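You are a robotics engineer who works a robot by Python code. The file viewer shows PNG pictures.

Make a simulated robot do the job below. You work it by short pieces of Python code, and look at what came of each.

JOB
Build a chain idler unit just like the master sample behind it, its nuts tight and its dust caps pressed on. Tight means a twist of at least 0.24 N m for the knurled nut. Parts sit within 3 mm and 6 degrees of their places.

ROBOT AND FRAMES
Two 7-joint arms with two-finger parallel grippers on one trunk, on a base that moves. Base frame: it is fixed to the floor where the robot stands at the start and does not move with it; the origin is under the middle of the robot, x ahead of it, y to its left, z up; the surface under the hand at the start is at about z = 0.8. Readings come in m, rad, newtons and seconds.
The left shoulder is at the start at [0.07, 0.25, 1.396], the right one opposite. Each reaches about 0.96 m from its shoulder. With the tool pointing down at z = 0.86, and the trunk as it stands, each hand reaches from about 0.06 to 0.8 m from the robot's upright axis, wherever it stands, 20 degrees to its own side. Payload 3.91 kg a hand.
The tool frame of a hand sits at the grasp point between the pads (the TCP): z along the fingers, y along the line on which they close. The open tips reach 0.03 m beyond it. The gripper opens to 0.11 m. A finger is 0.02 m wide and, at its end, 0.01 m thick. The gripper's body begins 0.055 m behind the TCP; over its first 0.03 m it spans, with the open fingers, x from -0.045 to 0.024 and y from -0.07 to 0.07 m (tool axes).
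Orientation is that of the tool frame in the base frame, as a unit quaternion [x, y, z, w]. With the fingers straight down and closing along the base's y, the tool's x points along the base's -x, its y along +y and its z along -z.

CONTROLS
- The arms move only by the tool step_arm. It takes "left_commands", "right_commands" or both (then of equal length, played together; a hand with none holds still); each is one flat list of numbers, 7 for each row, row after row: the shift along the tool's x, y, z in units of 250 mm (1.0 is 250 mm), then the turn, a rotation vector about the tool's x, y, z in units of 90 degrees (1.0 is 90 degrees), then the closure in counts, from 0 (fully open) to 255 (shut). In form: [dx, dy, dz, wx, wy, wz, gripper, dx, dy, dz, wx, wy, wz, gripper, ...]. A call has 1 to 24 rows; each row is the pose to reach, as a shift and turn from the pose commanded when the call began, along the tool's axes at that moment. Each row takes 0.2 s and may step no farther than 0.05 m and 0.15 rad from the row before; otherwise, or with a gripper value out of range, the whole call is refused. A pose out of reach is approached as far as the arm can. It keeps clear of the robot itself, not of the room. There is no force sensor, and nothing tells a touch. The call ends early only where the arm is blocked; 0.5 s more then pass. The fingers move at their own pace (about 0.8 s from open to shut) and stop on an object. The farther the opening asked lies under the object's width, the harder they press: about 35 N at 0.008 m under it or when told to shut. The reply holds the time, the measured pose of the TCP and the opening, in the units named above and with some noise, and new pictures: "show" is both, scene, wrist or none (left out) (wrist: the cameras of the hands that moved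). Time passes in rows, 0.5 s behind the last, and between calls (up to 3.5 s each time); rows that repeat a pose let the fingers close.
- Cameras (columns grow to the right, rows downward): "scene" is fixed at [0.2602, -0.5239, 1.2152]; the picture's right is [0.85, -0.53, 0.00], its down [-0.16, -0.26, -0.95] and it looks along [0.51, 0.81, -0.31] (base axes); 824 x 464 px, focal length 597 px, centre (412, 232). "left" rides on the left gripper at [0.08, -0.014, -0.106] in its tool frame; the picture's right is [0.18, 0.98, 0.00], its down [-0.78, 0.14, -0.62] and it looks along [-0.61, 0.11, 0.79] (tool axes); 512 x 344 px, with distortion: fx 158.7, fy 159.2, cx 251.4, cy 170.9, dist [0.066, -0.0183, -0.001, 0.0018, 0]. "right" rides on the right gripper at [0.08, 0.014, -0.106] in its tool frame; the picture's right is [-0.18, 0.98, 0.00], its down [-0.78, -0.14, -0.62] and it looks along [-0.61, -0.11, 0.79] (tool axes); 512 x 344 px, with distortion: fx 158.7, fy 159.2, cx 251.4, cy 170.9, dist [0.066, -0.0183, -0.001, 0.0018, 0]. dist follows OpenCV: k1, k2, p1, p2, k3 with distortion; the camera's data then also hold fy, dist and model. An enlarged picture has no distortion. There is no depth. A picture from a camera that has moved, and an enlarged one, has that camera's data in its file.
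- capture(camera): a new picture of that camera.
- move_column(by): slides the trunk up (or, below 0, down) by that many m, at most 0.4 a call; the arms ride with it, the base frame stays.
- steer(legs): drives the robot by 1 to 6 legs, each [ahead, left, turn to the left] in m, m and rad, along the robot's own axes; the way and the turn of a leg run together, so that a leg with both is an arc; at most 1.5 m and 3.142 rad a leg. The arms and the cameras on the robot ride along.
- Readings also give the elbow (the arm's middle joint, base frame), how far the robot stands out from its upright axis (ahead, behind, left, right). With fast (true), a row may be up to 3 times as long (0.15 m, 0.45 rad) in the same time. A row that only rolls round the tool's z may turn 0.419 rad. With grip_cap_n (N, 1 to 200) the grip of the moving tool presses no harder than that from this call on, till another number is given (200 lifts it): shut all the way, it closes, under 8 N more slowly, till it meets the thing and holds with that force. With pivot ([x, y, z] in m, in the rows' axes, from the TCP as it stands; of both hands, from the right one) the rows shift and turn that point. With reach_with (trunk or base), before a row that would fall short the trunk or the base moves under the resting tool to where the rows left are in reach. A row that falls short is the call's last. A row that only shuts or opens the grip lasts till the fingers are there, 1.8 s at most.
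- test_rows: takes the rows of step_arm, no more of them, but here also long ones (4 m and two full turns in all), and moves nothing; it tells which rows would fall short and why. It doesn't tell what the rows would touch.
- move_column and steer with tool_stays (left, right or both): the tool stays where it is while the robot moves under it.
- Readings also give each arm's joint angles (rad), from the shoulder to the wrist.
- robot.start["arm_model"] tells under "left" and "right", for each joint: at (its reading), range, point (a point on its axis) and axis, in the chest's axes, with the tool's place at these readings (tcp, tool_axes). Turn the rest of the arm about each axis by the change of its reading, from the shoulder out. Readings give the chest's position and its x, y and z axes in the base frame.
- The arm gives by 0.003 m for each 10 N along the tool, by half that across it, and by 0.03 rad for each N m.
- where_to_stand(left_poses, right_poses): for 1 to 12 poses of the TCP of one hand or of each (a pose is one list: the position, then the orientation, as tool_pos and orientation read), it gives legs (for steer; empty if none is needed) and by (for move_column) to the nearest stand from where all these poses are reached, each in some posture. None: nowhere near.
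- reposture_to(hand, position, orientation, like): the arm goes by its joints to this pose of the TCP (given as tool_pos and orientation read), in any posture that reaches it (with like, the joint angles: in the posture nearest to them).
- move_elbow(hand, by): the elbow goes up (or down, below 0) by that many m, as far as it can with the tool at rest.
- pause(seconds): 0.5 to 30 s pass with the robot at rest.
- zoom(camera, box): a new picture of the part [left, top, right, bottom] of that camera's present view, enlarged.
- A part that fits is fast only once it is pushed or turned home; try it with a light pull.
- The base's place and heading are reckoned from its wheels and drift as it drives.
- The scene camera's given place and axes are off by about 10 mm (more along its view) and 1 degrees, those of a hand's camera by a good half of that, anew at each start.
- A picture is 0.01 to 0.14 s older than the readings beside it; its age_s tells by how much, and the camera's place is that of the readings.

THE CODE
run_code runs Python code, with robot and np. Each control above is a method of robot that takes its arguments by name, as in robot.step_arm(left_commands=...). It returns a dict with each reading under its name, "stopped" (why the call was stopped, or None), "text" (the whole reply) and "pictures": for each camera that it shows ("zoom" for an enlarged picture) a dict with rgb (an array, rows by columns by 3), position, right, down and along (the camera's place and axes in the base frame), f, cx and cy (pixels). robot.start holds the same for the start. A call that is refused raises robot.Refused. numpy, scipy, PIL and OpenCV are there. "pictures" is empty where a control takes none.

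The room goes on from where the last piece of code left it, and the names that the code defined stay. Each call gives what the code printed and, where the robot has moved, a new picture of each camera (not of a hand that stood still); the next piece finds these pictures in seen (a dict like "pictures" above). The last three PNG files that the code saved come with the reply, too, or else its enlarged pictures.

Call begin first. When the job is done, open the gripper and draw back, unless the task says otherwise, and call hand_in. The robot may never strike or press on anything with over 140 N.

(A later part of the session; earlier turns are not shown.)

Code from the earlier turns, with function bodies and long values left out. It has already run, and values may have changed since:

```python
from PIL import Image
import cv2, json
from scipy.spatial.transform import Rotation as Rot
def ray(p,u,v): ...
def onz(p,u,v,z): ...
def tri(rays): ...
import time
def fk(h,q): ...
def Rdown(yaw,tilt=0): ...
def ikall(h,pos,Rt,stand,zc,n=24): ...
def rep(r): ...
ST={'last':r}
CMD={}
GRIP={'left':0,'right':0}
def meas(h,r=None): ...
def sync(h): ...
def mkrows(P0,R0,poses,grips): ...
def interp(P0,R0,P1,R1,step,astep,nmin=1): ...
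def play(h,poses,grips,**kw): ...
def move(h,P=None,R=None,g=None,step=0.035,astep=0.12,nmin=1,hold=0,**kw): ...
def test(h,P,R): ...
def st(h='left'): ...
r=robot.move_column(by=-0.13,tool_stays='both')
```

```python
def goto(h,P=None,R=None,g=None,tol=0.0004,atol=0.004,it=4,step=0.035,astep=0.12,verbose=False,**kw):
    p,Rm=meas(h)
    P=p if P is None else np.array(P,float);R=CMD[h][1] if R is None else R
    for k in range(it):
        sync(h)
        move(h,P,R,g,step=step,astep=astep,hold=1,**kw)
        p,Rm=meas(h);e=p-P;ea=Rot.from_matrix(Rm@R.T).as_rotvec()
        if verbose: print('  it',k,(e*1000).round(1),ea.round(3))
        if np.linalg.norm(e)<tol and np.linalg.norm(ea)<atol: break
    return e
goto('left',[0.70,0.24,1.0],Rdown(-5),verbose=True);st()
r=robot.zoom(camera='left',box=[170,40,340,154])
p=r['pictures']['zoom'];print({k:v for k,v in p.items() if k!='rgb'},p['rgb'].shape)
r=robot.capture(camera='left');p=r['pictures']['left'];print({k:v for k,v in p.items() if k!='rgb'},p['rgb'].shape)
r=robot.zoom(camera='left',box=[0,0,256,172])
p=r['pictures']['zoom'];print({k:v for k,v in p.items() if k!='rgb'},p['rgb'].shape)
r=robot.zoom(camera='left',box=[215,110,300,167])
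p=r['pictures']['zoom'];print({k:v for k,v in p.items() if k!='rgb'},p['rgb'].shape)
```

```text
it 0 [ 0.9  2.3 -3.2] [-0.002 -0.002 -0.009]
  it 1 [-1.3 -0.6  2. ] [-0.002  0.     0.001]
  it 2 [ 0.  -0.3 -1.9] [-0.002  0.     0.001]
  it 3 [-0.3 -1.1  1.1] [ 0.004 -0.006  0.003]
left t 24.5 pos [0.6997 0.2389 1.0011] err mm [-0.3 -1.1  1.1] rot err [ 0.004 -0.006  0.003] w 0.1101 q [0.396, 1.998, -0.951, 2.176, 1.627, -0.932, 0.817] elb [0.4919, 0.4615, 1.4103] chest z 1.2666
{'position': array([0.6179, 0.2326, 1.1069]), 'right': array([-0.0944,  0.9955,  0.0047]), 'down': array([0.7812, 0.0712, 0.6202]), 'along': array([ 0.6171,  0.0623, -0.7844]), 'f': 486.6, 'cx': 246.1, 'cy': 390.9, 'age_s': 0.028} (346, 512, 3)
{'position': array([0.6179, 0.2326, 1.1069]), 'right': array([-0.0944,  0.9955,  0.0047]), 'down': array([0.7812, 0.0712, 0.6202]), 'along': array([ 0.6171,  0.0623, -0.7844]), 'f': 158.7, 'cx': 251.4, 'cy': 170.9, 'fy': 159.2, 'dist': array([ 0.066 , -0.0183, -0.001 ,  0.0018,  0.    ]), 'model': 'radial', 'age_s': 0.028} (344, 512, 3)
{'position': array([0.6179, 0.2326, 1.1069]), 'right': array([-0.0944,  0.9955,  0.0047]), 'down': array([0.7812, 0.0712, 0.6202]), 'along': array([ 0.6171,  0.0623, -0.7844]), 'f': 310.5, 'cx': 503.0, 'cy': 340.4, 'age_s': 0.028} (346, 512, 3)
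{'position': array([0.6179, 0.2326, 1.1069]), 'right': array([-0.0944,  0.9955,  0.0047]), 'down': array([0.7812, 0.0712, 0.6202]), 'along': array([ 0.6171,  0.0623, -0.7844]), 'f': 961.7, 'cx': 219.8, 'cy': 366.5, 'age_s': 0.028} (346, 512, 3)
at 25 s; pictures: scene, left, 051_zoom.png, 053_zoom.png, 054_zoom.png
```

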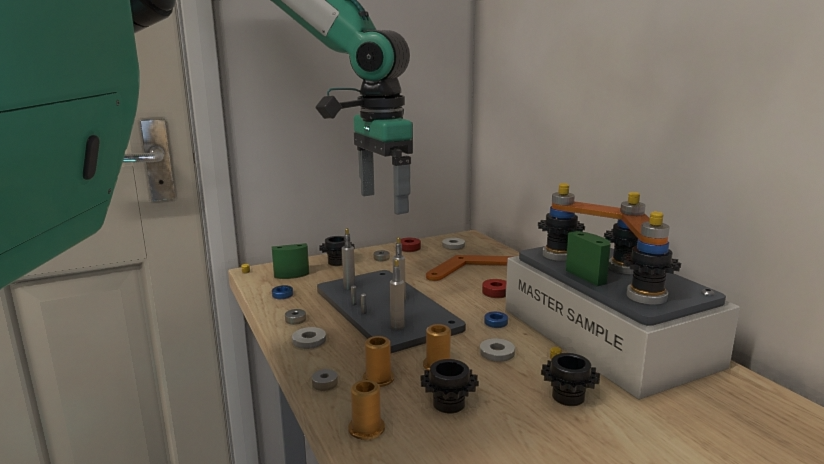

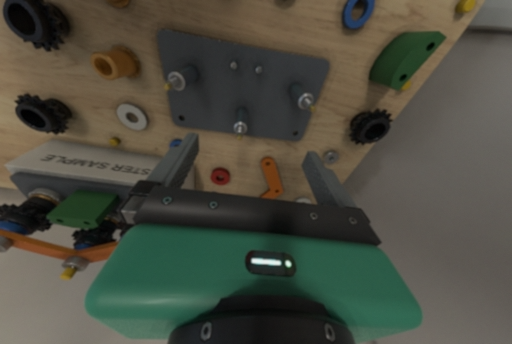

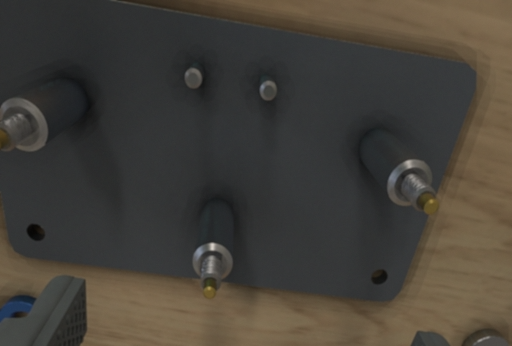

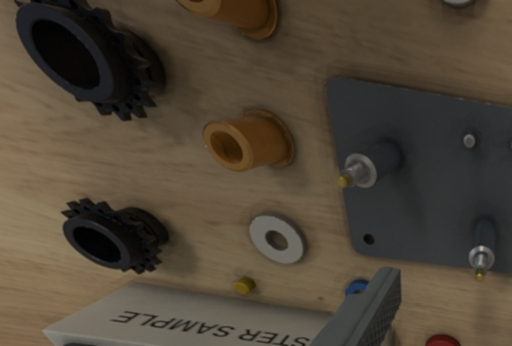

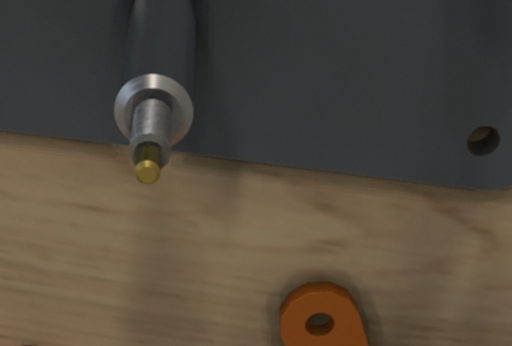

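```python
def pp(tag=''):
    r=ST['last'];p,R=meas('left')
    print(tag,r['t'],((p-CMD['left'][0])*1000).round(1),(Rot.from_matrix(R@CMD['left'][1].T).as_rotvec()*1000).round(0),p,r['left_joint angles'],r['chest position'],r['chest axes'][2])
def wait(s=0.5): ST['last']=robot.pause(seconds=s)
pp('now');wait();pp('w');wait(2);pp('w')
for k in range(3):
    move('left');pp('zero')
for d in ([0,0,0.001],[0,0,0.001],[0,0,0.001],[0,0,-0.001],[0,0,-0.001],[0,0,-0.001],[0,0.001,0],[0,0.001,0],[0,-0.001,0],[0,-0.001,0],[0.001,0,0],[0.001,0,0],[-0.001,0,0],[-0.001,0,0]):
    move('left',CMD['left'][0]+d);pp(str(d));wait();pp('   w')
```

```text
now 24.5 [-0.3 -1.1  1.1] [ 4. -6.  3.] [0.6997 0.2389 1.0011] [0.396, 1.998, -0.951, 2.176, 1.627, -0.932, 0.817] [0.1325, -0.0441, 1.2666] [0.0025, -0.0011, 1.0]
w 25.0 [-0.3 -1.1  1. ] [ 4. -6.  3.] [0.6997 0.2389 1.001 ] [0.398, 1.998, -0.951, 2.176, 1.627, -0.932, 0.817] [0.1325, -0.044, 1.2666] [0.0026, -0.001, 1.0]
w 27.0 [-0.3 -1.1  0.9] [ 4. -6.  3.] [0.6997 0.2389 1.0009] [0.396, 1.998, -0.951, 2.176, 1.627, -0.932, 0.817] [0.1325, -0.044, 1.2666] [0.0025, -0.001, 1.0]
zero 27.3 [-0.3 -1.1  0.9] [ 4. -6.  3.] [0.6997 0.2389 1.0009] [0.396, 1.998, -0.951, 2.176, 1.627, -0.932, 0.817] [0.1325, -0.044, 1.2666] [0.0025, -0.001, 1.0]
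zero 27.6 [-0.3 -1.1  0.9] [ 4. -6.  3.] [0.6997 0.2389 1.0009] [0.396, 1.998, -0.951, 2.176, 1.627, -0.932, 0.817] [0.1325, -0.044, 1.2666] [0.0025, -0.001, 1.0]
zero 27.9 [-0.3 -1.1  0.9] [ 4. -6.  3.] [0.6997 0.2389 1.0009] [0.396, 1.998, -0.951, 2.176, 1.627, -0.932, 0.817] [0.1325, -0.044, 1.2666] [0.0025, -0.001, 1.0]
[0, 0, 0.001] 28.7 [0.2 0.5 1.3] [ 4. -6.  3.] [0.7002 0.2405 1.0023] [0.398, 2.0, -0.949, 2.176, 1.63, -0.934, 0.815] [0.1325, -0.044, 1.2666] [0.0025, -0.001, 1.0]
   w 29.2 [0.2 0.5 1.4] [ 4. -6.  3.] [0.7002 0.2405 1.0024] [0.398, 2.0, -0.949, 2.176, 1.63, -0.934, 0.815] [0.1325, -0.044, 1.2666] [0.0025, -0.001, 1.0]
[0, 0, 0.001] 29.7 [-0.5  0.1  1.2] [ 4. -6.  3.] [0.6995 0.2401 1.0032] [0.4, 2.002, -0.948, 2.178, 1.63, -0.937, 0.815] [0.1325, -0.044, 1.2666] [0.0025, -0.001, 1.0]
   w 30.2 [-0.5  0.1  1.2] [ 4. -6.  3.] [0.6995 0.2401 1.0032] [0.4, 2.002, -0.948, 2.178, 1.632, -0.937, 0.815] [0.1325, -0.044, 1.2666] [0.0025, -0.001, 1.0]
[0, 0, 0.001] 30.7 [ 0.4 -1.4  0.3] [ 4. -6.  3.] [0.7004 0.2386 1.0033] [0.4, 2.002, -0.946, 2.18, 1.632, -0.939, 0.815] [0.1325, -0.044, 1.2666] [0.0025, -0.001, 1.0]
   w 31.2 [ 0.5 -1.4  0.4] [ 4. -6.  3.] [0.7005 0.2386 1.0034] [0.4, 2.002, -0.946, 2.18, 1.634, -0.939, 0.815] [0.1325, -0.044, 1.2666] [0.0025, -0.001, 1.0]
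[0, 0, -0.001] 31.6 [ 0.1 -0.7  1.3] [ 4. -6.  3.] [0.7001 0.2393 1.0033] [0.4, 2.0, -0.946, 2.178, 1.632, -0.937, 0.815] [0.1325, -0.044, 1.2666] [0.0025, -0.001, 1.0]
   w 32.1 [ 0.1 -0.7  1.3] [ 4. -6.  3.] [0.7001 0.2393 1.0033] [0.4, 2.0, -0.946, 2.178, 1.632, -0.937, 0.815] [0.1325, -0.044, 1.2666] [0.0025, -0.001, 1.0]
[0, 0, -0.001] 32.6 [-0.2 -1.4  0.8] [ 4. -6.  3.] [0.6998 0.2386 1.0018] [0.398, 1.998, -0.946, 2.178, 1.628, -0.935, 0.819] [0.1325, -0.044, 1.2666] [0.0025, -0.001, 1.0]
   w 33.1 [-0.2 -1.4  0.8] [ 4. -6.  3.] [0.6998 0.2386 1.0018] [0.398, 1.998, -0.946, 2.178, 1.628, -0.935, 0.817] [0.1325, -0.044, 1.2666] [0.0025, -0.001, 1.0]
[0, 0, -0.001] 33.6 [-0.3  0.7  1. ] [ 4. -6.  3.] [0.6997 0.2407 1.001 ] [0.396, 1.997, -0.948, 2.176, 1.627, -0.935, 0.817] [0.1325, -0.044, 1.2666] [0.0025, -0.001, 1.0]
   w 34.1 [-0.4  0.4  1. ] [ 4. -6.  3.] [0.6996 0.2404 1.001 ] [0.396, 1.997, -0.948, 2.176, 1.627, -0.935, 0.819] [0.1325, -0.044, 1.2666] [0.0025, -0.001, 1.0]
[0, 0.001, 0] 34.6 [-0.5 -0.4  0. ] [ 4. -6.  3.] [0.6995 0.2406 1.    ] [0.396, 1.998, -0.951, 2.178, 1.627, -0.932, 0.817] [0.1325, -0.044, 1.2666] [0.0025, -0.001, 1.0]
   w 35.1 [-0.4 -0.4  0.1] [ 4. -6.  3.] [0.6996 0.2406 1.0001] [0.396, 1.998, -0.951, 2.178, 1.627, -0.932, 0.817] [0.1326, -0.044, 1.2666] [0.0026, -0.001, 1.0]
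[0, 0.001, 0] 35.6 [ 0.8 -0.4  1.1] [ 4. -6.  3.] [0.7008 0.2416 1.0011] [0.398, 2.002, -0.955, 2.176, 1.63, -0.929, 0.81] [0.1325, -0.044, 1.2666] [0.0025, -0.001, 1.0]
   w 36.1 [ 0.9 -0.5  1.2] [ 4. -6.  3.] [0.7009 0.2415 1.0012] [0.398, 2.002, -0.955, 2.176, 1.63, -0.929, 0.81] [0.1326, -0.044, 1.2666] [0.0026, -0.001, 1.0]
[0, -0.001, 0] 36.8 [-0.8 -0.3  2. ] [ 4. -6.  3.] [0.6992 0.2407 1.002 ] [0.398, 2.0, -0.949, 2.176, 1.63, -0.934, 0.813] [0.1326, -0.0441, 1.2666] [0.0026, -0.001, 1.0]
   w 37.3 [-1.  -0.3  1.9] [ 4. -6.  3.] [0.699  0.2407 1.0019] [0.398, 2.0, -0.949, 2.176, 1.63, -0.934, 0.813] [0.1325, -0.044, 1.2666] [0.0025, -0.001, 1.0]
[0, -0.001, 0] 37.7 [0.9 1.2 0.9] [ 4. -6.  3.] [0.7009 0.2412 1.0009] [0.398, 1.998, -0.946, 2.176, 1.628, -0.937, 0.817] [0.1325, -0.044, 1.2666] [0.0025, -0.001, 1.0]
   w 38.2 [0.8 1.2 0.8] [ 4. -6.  3.] [0.7008 0.2412 1.0008] [0.396, 1.998, -0.946, 2.176, 1.628, -0.937, 0.817] [0.1325, -0.044, 1.2666] [0.0025, -0.001, 1.0]
[0.001, 0, 0] 38.7 [0.2 1.6 0.8] [ 4. -6.  3.] [0.7012 0.2416 1.0008] [0.398, 1.998, -0.946, 2.175, 1.63, -0.935, 0.815] [0.1325, -0.044, 1.2666] [0.0025, -0.001, 1.0]
   w 39.2 [0.2 1.6 0.8] [ 4. -6.  3.] [0.7012 0.2416 1.0008] [0.398, 1.998, -0.946, 2.175, 1.63, -0.935, 0.815] [0.1325, -0.044, 1.2666] [0.0025, -0.001, 1.0]
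[0.001, 0, 0] 39.6 [-1.3 -0.5  3.5] [ 4. -6.  3.] [0.7007 0.2395 1.0035] [0.398, 2.0, -0.946, 2.175, 1.634, -0.937, 0.812] [0.1325, -0.044, 1.2666] [0.0025, -0.001, 1.0]
   w 40.1 [-1.2 -0.5  3.5] [ 4. -6.  3.] [0.7008 0.2395 1.0035] [0.398, 2.0, -0.946, 2.175, 1.634, -0.937, 0.812] [0.1325, -0.044, 1.2666] [0.0026, -0.001, 1.0]
[-0.001, 0, 0] 40.4 [-0.3 -0.6  3.5] [ 4. -6.  3.] [0.7007 0.2394 1.0035] [0.398, 2.0, -0.946, 2.175, 1.634, -0.937, 0.812] [0.1325, -0.044, 1.2666] [0.0025, -0.001, 1.0]
   w 40.9 [-0.3 -0.6  3.4] [ 4. -6.  3.] [0.7007 0.2394 1.0034] [0.398, 2.0, -0.946, 2.175, 1.634, -0.937, 0.812] [0.1325, -0.044, 1.2666] [0.0025, -0.001, 1.0]
[-0.001, 0, 0] 41.5 [-0.5  1.3  1.7] [ 4. -6.  3.] [0.6995 0.2413 1.0017] [0.398, 2.002, -0.949, 2.178, 1.63, -0.934, 0.815] [0.1325, -0.044, 1.2666] [0.0025, -0.001, 1.0]
   w 42.0 [-0.4  1.3  1.7] [ 4. -6.  3.] [0.6996 0.2413 1.0017] [0.398, 2.002, -0.949, 2.178, 1.63, -0.934, 0.815] [0.1325, -0.044, 1.2666] [0.0025, -0.001, 1.0]
at 42 s; pictures: scene
```

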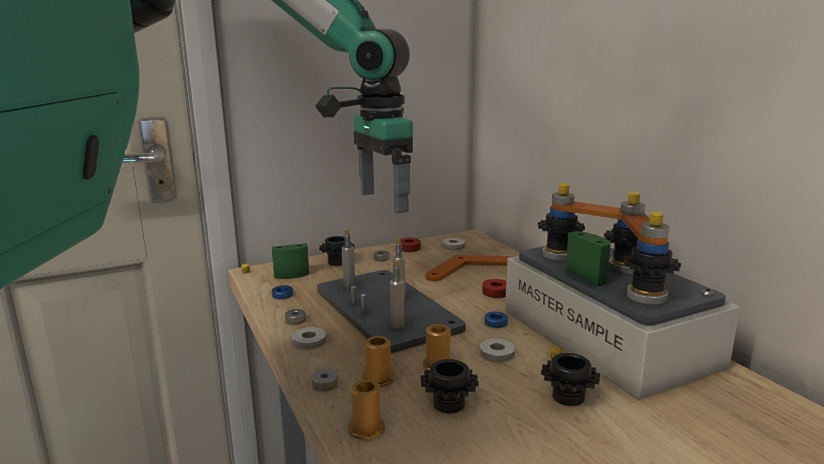

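```python
def zoom(cam,box):
    return robot.zoom(camera=cam,box=[float(b) for b in box])['pictures']['zoom']
def proj(p,X):
    X=np.atleast_2d(X)-np.array(p['position'])
    z=X@np.array(p['along'])
    return np.c_[p['cx']+p['f']*(X@np.array(p['right']))/z,p['cy']+p.get('fy',p['f'])*(X@np.array(p['down']))/z]
def gray(p): return cv2.cvtColor(p['rgb'],cv2.COLOR_RGB2GRAY).astype(np.float32)
box=[330,145,467,222]
p0=zoom('scene',box);P0=meas('left')[0]
def shift(p1):
    a=gray(p0);b=gray(p1)
    T=a[280:440,360:520]
    res=cv2.matchTemplate(b,T,cv2.TM_CCOEFF_NORMED);_,mx,_,l=cv2.minMaxLoc(res)
    x,y=l
    dx=0.5*(res[y,x-1]-res[y,x+1])/(res[y,x-1]-2*res[y,x]+res[y,x+1]);dy=0.5*(res[y-1,x]-res[y+1,x])/(res[y-1,x]-2*res[y,x]+res[y+1,x])
    return np.array([x+dx-360,y+dy-280])
def chk(tag):
    p1=zoom('scene',box);P=meas('left')[0]
    print(tag,ST['last']['t'],'err',((P-CMD['left'][0])*1000).round(1),'pix',shift(p1).round(1),'pred',(proj(p0,P)-proj(p0,P0))[0].round(1))
for d in ([0,0,0.002],[0,0,-0.002],[0,0,0.002],[0,0,-0.002],[0,0,0.002],[0,0,-0.002],[0.0004,0,0],[0.0004,0,0],[0.0004,0,0],[0.0004,0,0],[0.0004,0,0],[-0.002,0,0]):
    move('left',CMD['left'][0]+d);chk(str(d))
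for b in (0.003,0.002,0.001,-0.001,-0.002,-0.003):
    ST['last']=robot.move_column(by=b);chk('col %s'%b);print(ST['last']['chest position'])
Image.fromarray(p0['rgb']).save('a.png')
```

```text
[0, 0, 0.002] 42.5 err [-0.1 -0.3  3.5] pix [ 0.2 -7.9] pred [  4.  -13.6]
[0, 0, -0.002] 43.2 err [0.2 0.5 2.4] pix [1.2 0.8] pred [ 3.6 -2.4]
[0, 0, 0.002] 43.8 err [0.  0.  2.1] pix [ 1.4 -6.8] pred [ 3.9 -8.5]
[0, 0, -0.002] 44.3 err [ 1.  -0.7  1.9] pix [2.8 0.8] pred [8.8 0.1]
[0, 0, 0.002] 44.8 err [ 1.  -1.   1.2] pix [ 3.  -5.8] pred [ 9.3 -4.7]
[0, 0, -0.002] 45.5 err [ 0.6 -0.1  1.4] pix [4.  2.1] pred [6.2 1.8]
[0.0004, 0, 0] 45.7 err [ 0.1 -0.2  1.4] pix [4.1 3.5] pred [6.1 1.9]
[0.0004, 0, 0] 46.3 err [1.5 0.5 0.8] pix [8.7 2.2] pred [10.9  2.8]
[0.0004, 0, 0] 46.6 err [1.1 0.4 0.8] pix [9.  2.5] pred [11.1  2.8]
[0.0004, 0, 0] 47.1 err [1.  0.7 0.7] pix [9.  2.4] pred [11.5  2.8]
[0.0004, 0, 0] 47.3 err [0.6 0.8 0.7] pix [9.1 2.1] pred [11.3  2.8]
[-0.002, 0, 0] 47.8 err [0.8 0.9 3. ] pix [6.4 2.5] pred [ 4.9 -5.3]
col 0.003 48.6 err [ 0.5 -1.5  4.1] pix [  4.8 -11.9] pred [ 8.6 -7.5]
[0.1324, -0.0441, 1.2666]
col 0.002 49.4 err [0.7 0.  6.6] pix [  6.  -17.7] pred [  6.2 -18.5]
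[0.1331, -0.0439, 1.2705]
col 0.001 49.9 err [ 0.8 -1.5  8. ] pix [  7.2 -21.3] pred [  9.4 -22.8]
[0.1331, -0.044, 1.2705]
col -0.001 50.7 err [ 0.9 -1.7  6.2] pix [  5.2 -19.2] pred [ 10.3 -15.7]
[0.1331, -0.044, 1.2705]
col -0.002 51.5 err [ 1.5 -1.   5.1] pix [  6.2 -11. ] pred [ 11.  -12.3]
[0.1331, -0.0441, 1.2705]
col -0.003 52.3 err [1.3 0.2 1.7] pix [6.8 1.9] pred [8. 0.]
[0.1331, -0.0426, 1.2656]
at 52 s; pictures: scene, a.png
```

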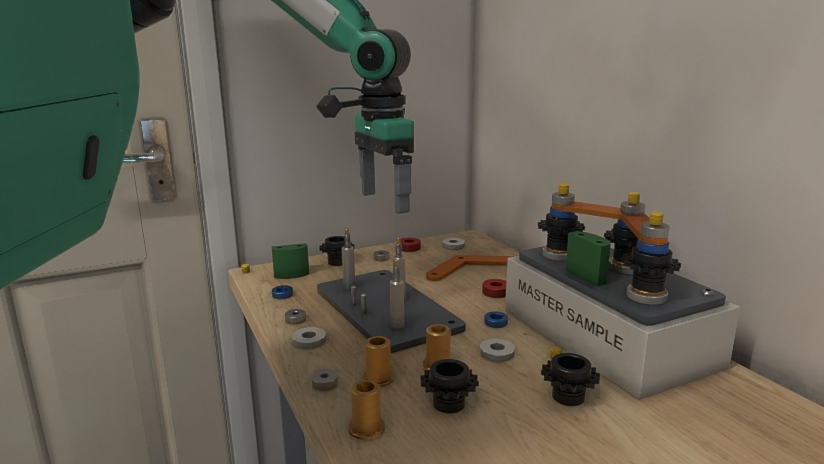

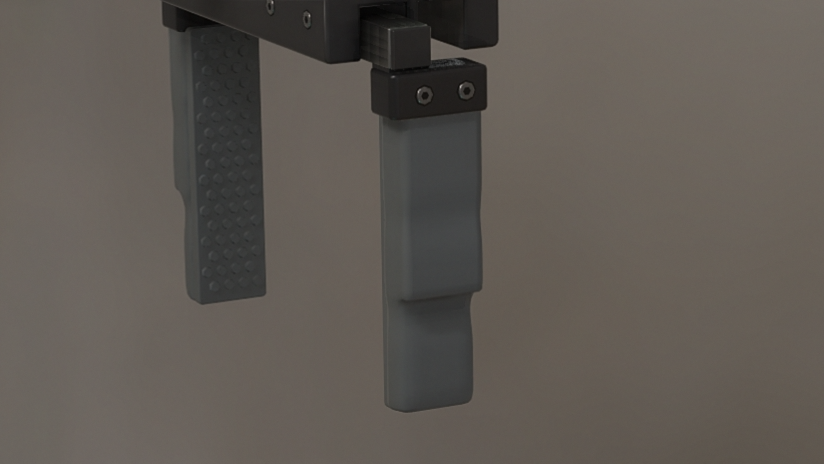

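```python
def go(h,P=None,R=None,g=None,resync=True,**kw):
    if resync: sync(h)
    r=move(h,P,R,g,hold=1,**kw)
    if h=='left' and r['left_elbow'][1]>0.495: print('!! elbow y',r['left_elbow'])
    return r
TILES=[[0,0,171,115],[170,0,341,115],[341,0,512,115],[0,105,171,220],[170,105,341,220],[341,105,512,220]]
VIEWS=[]
def view(tiles=TILES,store=True,h='left'):
    wait(0.5)
    v=dict(ims=[zoom(h,b) for b in tiles],tool=meas(h),cmd=CMD[h],w=ST['last'][h+'_grip_width'],q=ST['last'][h+'_joint angles'])
    if store: VIEWS.append(v)
    return v
t0=time.time()
for P,yaw,tilt in [([0.70,0.24,1.0],-5,0),([0.62,0.20,1.0],-5,0),([0.60,0.05,1.0],-5,0),([0.68,0.0,1.0],-30,0),([0.72,0.05,1.02],20,0),([0.64,0.32,1.0],-30,0),([0.64,0.38,1.0],10,0)]:
    go('left',P,Rdown(yaw,tilt));view();st()
print(time.time()-t0)
```

```text
left t 53.3 pos [0.6981 0.2407 0.9989] err mm [-1.9  0.7 -1.1] rot err [0.004 0.008 0.001] w 0.1101 q [0.4, 1.993, -0.951, 2.169, 1.642, -0.942, 0.803] elb [0.4942, 0.4603, 1.4085] chest z 1.2656
left t 55.0 pos [0.6195 0.1984 1.0011] err mm [-0.5 -1.6  1.1] rot err [0.    0.002 0.001] w 0.1101 q [0.386, 2.035, -0.965, 2.421, 1.473, -0.901, 1.084] elb [0.4889, 0.4573, 1.4253] chest z 1.2656
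left t 57.2 pos [0.6026 0.051  0.9994] err mm [ 2.6  1.  -0.6] rot err [-0.006 -0.006 -0.005] w 0.1101 q [0.401, 1.382, -0.627, 2.475, 1.286, -1.567, 1.496] elb [0.5858, 0.4243, 1.1949] chest z 1.2675
left t 59.7 pos [ 0.6794 -0.0015  1.0007] err mm [-0.6 -1.5  0.7] rot err [0.007 0.002 0.002] w 0.1101 q [0.606, 1.143, -0.677, 2.224, 1.272, -1.763, 0.953] elb [0.6218, 0.3618, 1.1288] chest z 1.2675
left t 62.3 pos [0.7211 0.0508 1.0203] err mm [1.1 0.8 0.3] rot err [-0.002 -0.002  0.001] w 0.1101 q [0.506, 1.295, -0.538, 2.154, 1.358, -1.686, 1.649] elb [0.6021, 0.4029, 1.171] chest z 1.2675
left t 65.4 pos [0.6407 0.3233 0.9995] err mm [ 0.7  3.3 -0.5] rot err [-0.008  0.    -0.   ] w 0.1101 q [0.464, 2.217, -1.265, 2.227, 1.719, -0.7, 0.113] elb [0.4299, 0.4545, 1.4682] chest z 1.265
left t 68.1 pos [0.6386 0.3762 0.9986] err mm [-1.4 -3.8 -1.4] rot err [ 0.004  0.    -0.004] w 0.1101 q [0.442, 2.267, -1.354, 2.143, 1.852, -0.632, 0.585] elb [0.4237, 0.4479, 1.4872] chest z 1.265
24.633563995361328
at 68 s; pictures: scene, left, 181_zoom.png, 182_zoom.png, 183_zoom.png
```

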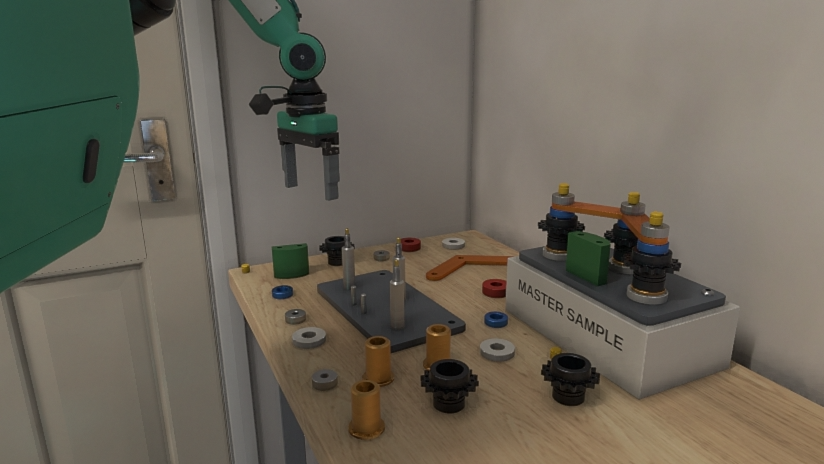

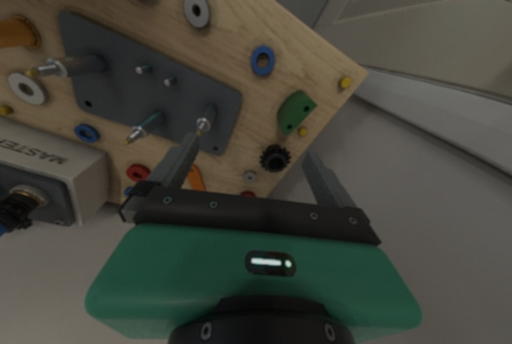

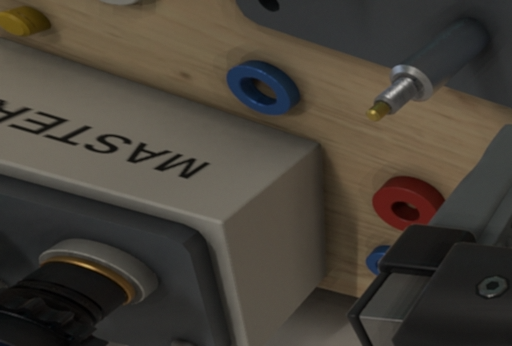

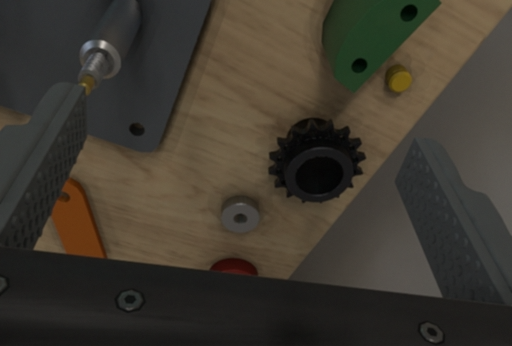

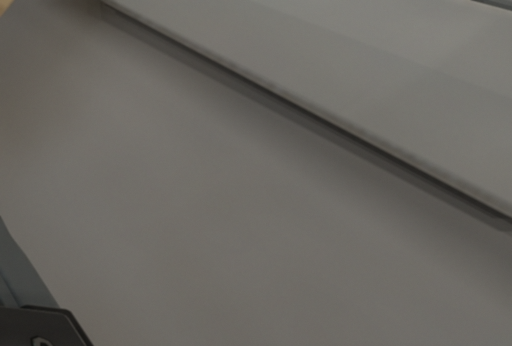

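```python
for P,yaw,tilt in [([0.72,0.40,1.0],-5,0),([0.82,0.40,0.98],-5,0),([0.90,0.36,0.98],-5,0),([0.90,0.28,0.98],-40,0),([0.84,0.30,0.98],35,0),([0.80,0.28,1.02],-5,-20),([0.76,0.22,1.03],-60,0),([0.72,0.26,1.03],-85,0),([0.72,0.26,1.03],-5,-25),([0.68,0.24,1.03],50,0),([0.66,0.24,1.03],-5,18),([0.70,0.12,1.03],-5,-25),([0.58,0.28,0.98],-5,0),([0.58,0.12,0.98],-20,0)]:
    go('left',P,Rdown(yaw,tilt));view();st()
import pickle
pickle.dump(VIEWS,open('views.pkl','wb'))
```

```text
left t 69.9 pos [0.7199 0.4006 1.0022] err mm [-0.1  0.6  2.2] rot err [ 0.002 -0.004  0.005] w 0.1101 q [0.503, 2.131, -1.264, 1.897, 1.932, -0.817, 0.223] elb [0.4449, 0.467, 1.4414] chest z 1.265
left t 71.6 pos [0.8195 0.3988 0.9796] err mm [-0.5 -1.2 -0.4] rot err [ 0.     0.002 -0.001] w 0.1101 q [0.461, 1.89, -1.073, 1.588, 1.902, -0.998, 0.188] elb [0.51, 0.4709, 1.3647] chest z 1.2648
left t 73.3 pos [0.9012 0.3613 0.9793] err mm [ 1.2  1.3 -0.7] rot err [ 0.     0.002 -0.001] w 0.1101 q [0.471, 1.635, -0.805, 1.36, 1.703, -1.258, 0.23] elb [0.555, 0.4566, 1.2797] chest z 1.2648
left t 75.6 pos [0.8986 0.2811 0.9791] err mm [-1.4  1.1 -0.9] rot err [-0.001  0.004  0.   ] w 0.1101 q [0.522, 1.536, -0.73, 1.477, 1.56, -1.36, -0.182] elb [0.5718, 0.4404, 1.2486] chest z 1.2648
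left t 78.9 pos [0.8409 0.2988 0.9798] err mm [ 0.9 -1.2 -0.2] rot err [ 0.002 -0.006 -0.002] w 0.1101 q [0.426, 1.749, -0.846, 1.672, 1.702, -1.14, 1.166] elb [0.5428, 0.4607, 1.3184] chest z 1.2648
left t 81.1 pos [0.7996 0.2804 1.0185] err mm [-0.4  0.4 -1.5] rot err [-0.001 -0.003  0.002] w 0.1101 q [0.459, 1.67, -0.721, 1.632, 1.81, -1.611, 0.483] elb [0.549, 0.4564, 1.2948] chest z 1.2648
left t 83.8 pos [0.7603 0.2199 1.0319] err mm [ 0.3 -0.1  1.9] rot err [ 0.003  0.001 -0.   ] w 0.1101 q [0.565, 1.829, -0.867, 2.026, 1.646, -1.222, -0.185] elb [0.5165, 0.4712, 1.3497] chest z 1.2675
left t 85.7 pos [0.7182 0.2604 1.0294] err mm [-1.8  0.4 -0.6] rot err [-0.005  0.007 -0.004] w 0.1101 q [0.595, 1.997, -1.028, 2.112, 1.702, -1.065, -0.709] elb [0.4686, 0.4766, 1.396] chest z 1.2675
left t 89.5 pos [0.7216 0.259  1.0308] err mm [ 1.6 -1.   0.8] rot err [ 0.001 -0.005  0.001] w 0.1101 q [0.421, 1.813, -0.794, 1.866, 1.939, -1.52, 0.578] elb [0.5279, 0.4645, 1.3497] chest z 1.2675
left t 92.3 pos [0.6803 0.2399 1.0311] err mm [ 0.3 -0.1  1.1] rot err [ 0.004 -0.     0.001] w 0.1101 q [0.405, 2.096, -0.939, 2.244, 1.7, -0.918, 1.752] elb [0.477, 0.4568, 1.4422] chest z 1.2675
left t 95.5 pos [0.6604 0.2414 1.0292] err mm [ 0.4  1.4 -0.8] rot err [-0.006  0.005  0.001] w 0.1101 q [0.438, 2.218, -1.119, 2.436, 1.154, -0.607, 1.21] elb [0.4364, 0.4486, 1.476] chest z 1.2664
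left t 98.2 pos [0.7    0.12   1.0288] err mm [ 0.   0.  -1.2] rot err [ 0.001 -0.005  0.001] w 0.1101 q [0.209, 1.318, -0.204, 1.991, 1.717, -1.915, 1.047] elb [0.5751, 0.4239, 1.168] chest z 1.2648
left t 100.7 pos [0.5784 0.2814 0.9806] err mm [-1.6  1.4  0.6] rot err [ 0.002 -0.     0.003] w 0.1101 q [0.264, 2.241, -1.236, 2.428, 1.401, -0.524, 0.937] elb [0.4622, 0.4264, 1.4914] chest z 1.2635
left t 102.3 pos [0.5815 0.1931 0.981 ] err mm [ 1.5 73.1  1. ] rot err [-0.     0.01   0.125] w 0.1101 q [0.23, 2.061, -0.958, 2.51, 1.307, -0.784, 1.114] elb [0.4998, 0.4431, 1.4402] chest z 1.2635
at 102 s; pictures: scene, left, 294_zoom.png, 295_zoom.png, 296_zoom.png
```

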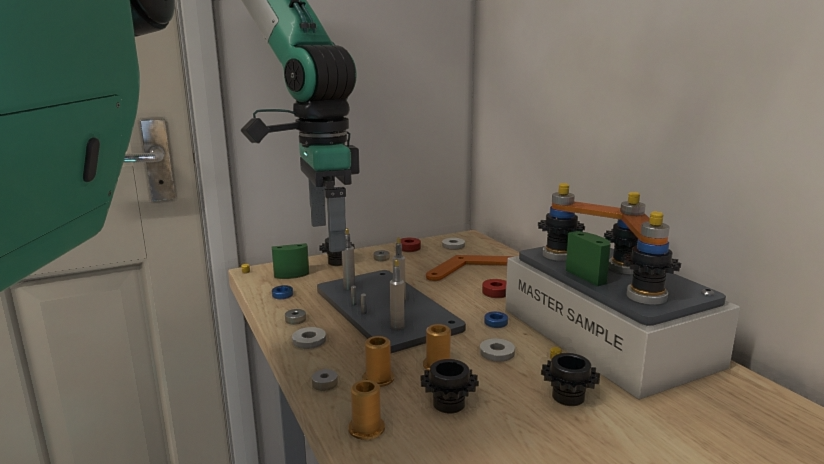

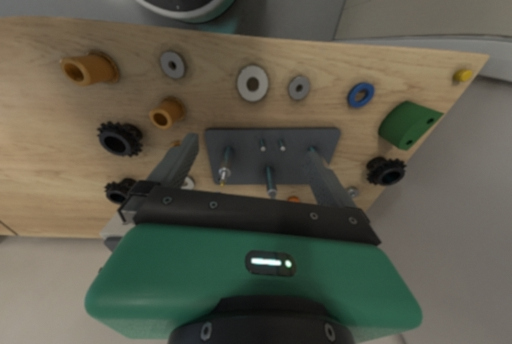

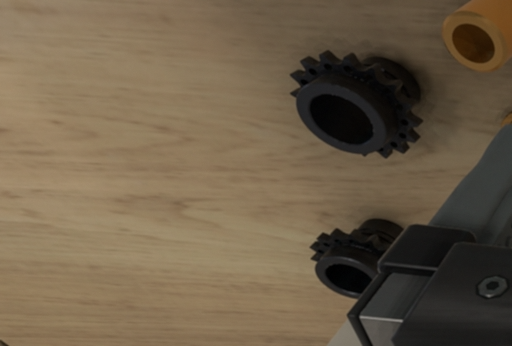

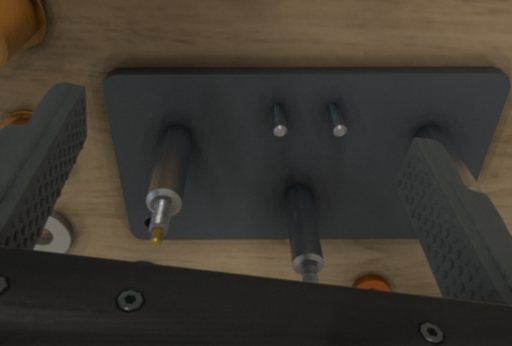

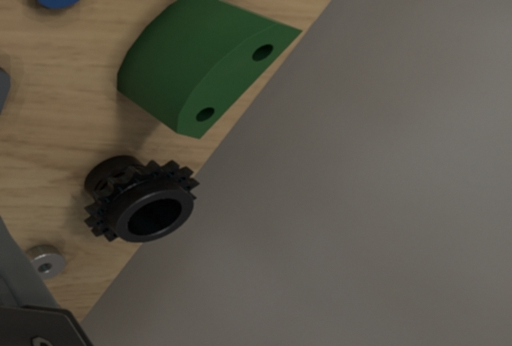

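```python
print(ST['last']['text'][:300])
def nompose(p):
    R=np.c_[p['right'],p['down'],p['along']];U,_,Vt=np.linalg.svd(R);return U@Vt,np.array(p['position'],float)
# nominal camera in tool
A=[];B=[]
for v in VIEWS:
    Rn,tn=nompose(v['ims'][0]);P,R=v['tool'];A.append(R.T@(tn-P));B.append(R.T@Rn)
tCT=np.mean(A,0);RCT=Rot.from_matrix(np.array(B)).mean().as_matrix()
print(tCT,np.std(A,0),RCT)
HE=np.zeros(6);Z0=0.8
def applyd(R,t,d): return R@Rot.from_rotvec(d[:3]).as_matrix(),t+R@d[3:]
def toolpose_read(v):
    Rn,tn=nompose(v['ims'][0]);R=Rn@RCT.T;return tn-R@tCT,R
def cam_from_tool(P,R,he=None):
    return applyd(R@RCT,P+R@tCT,HE if he is None else he)
def tool_from_cam(Rc,tc):
    Rn=Rc@Rot.from_rotvec(HE[:3]).as_matrix().T;tn=tc-Rn@HE[3:];R=Rn@RCT.T;return tn-R@tCT,R
GX0,GY0,RES,NX,NY=0.42,-0.25,0.0005,1320,1660
def woodmask(rgb):
    f=cv2.GaussianBlur(rgb.astype(np.float32),(0,0),1.0)+1
    r,g,b=f[...,0],f[...,1],f[...,2]
    m=(g/r>0.70)&(g/r<0.90)&(b/r>0.42)&(b/r<0.72)&(r>45)
    return cv2.erode(m.astype(np.uint8),np.ones((5,5),np.uint8))
def ortho(ims,Rc,tc,z,win=None):
    i0,i1,j0,j1=win or (0,NX,0,NY)
    X,Y=np.meshgrid(GX0+RES*np.arange(i0,i1),GY0+RES*np.arange(j0,j1),indexing='ij')
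    D=np.stack([X-tc[0],Y-tc[1],np.full_like(X,z-tc[2])],-1).astype(np.float32)@Rc.astype(np.float32)
    zz=np.maximum(D[...,2],1e-3);a=D[...,0]/zz;b=D[...,1]/zz
    out=np.zeros(X.shape+(3,),np.float32);hp=np.zeros(X.shape,np.float32);M=np.zeros(X.shape,bool)
    dist=np.linalg.norm(D,axis=-1)
    fbest=np.zeros(X.shape,np.float32)
    for p in ims:
        H,W=p['rgb'].shape[:2]
        u=(p['cx']+p['f']*a+PXO).astype(np.float32);w=(p['cy']+p['f']*b+PXO).astype(np.float32)
        ok=(u>2)&(u<W-3)&(w>2)&(w<H-3)&(D[...,2]>0.02)
        if not ok.any(): continue
        im=cv2.remap(p['rgb'].astype(np.float32),u,w,cv2.INTER_LINEAR)
        m=(cv2.remap(woodmask(p['rgb']),u,w,cv2.INTER_NEAREST)>0)&ok
        L=np.log(im.sum(-1)+10);mf=m.astype(np.float32)
        h=cv2.GaussianBlur(L*mf,(0,0),1.0)/(cv2.GaussianBlur(mf,(0,0),1.0)+1e-4)-cv2.GaussianBlur(L*mf,(0,0),5)/(cv2.GaussianBlur(mf,(0,0),5)+1e-4)
        out[ok]=im[ok];hp[m]=h[m];M|=m;fbest[ok]=p['f']
    gsd=dist**2/np.maximum(fbest,1)/abs(tc[2]-z)*(zz/dist)
    return out,hp*M,M,gsd
PXO=0.0
t0=time.time()
for v in VIEWS:
    v['read']=toolpose_read(v);v['cam']=cam_from_tool(*v['read'])
o=ortho(VIEWS[1]['ims'],*VIEWS[1]['cam'],0.8);print(time.time()-t0)
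Image.fromarray(o[0].astype(np.uint8)).save('a.png');Image.fromarray(np.clip(128+o[1]*2500,0,255).astype(np.uint8)).save('b.png')
for p in VIEWS[0]['ims']: print(p['f'],p['cx'],p['cy'],p['rgb'].shape)
```

```text
t: 102.3
left_tool_pos: [0.5815, 0.1931, 0.981]
left_orientation: [0.112, 0.994, -0.001, -0.005]
left_grip_width: 0.1101
left_joint angles: [0.23, 2.061, -0.958, 2.51, 1.307, -0.784, 1.114]
left_elbow: [0.4998, 0.4431, 1.4402]
right_tool_pos: [0.4479, -0.6593, 1.2522]
right_orientation: [0.292, 0.95
[ 0.0803 -0.0147 -0.1057] [0.0011 0.0009 0.0008] [[ 0.178  -0.7757 -0.6054]
 [ 0.984   0.1403  0.1096]
 [-0.     -0.6152  0.7883]]
1.50764799118042
450.0 729.1 492.7 (346, 512, 3)
486.6 244.8 504.1 (346, 512, 3)
452.6 -240.6 493.6 (346, 512, 3)
488.5 747.7 197.4 (346, 512, 3)
482.5 244.7 197.3 (346, 512, 3)
491.5 -260.2 197.3 (346, 512, 3)
at 102 s; pictures: a.png, b.png
```

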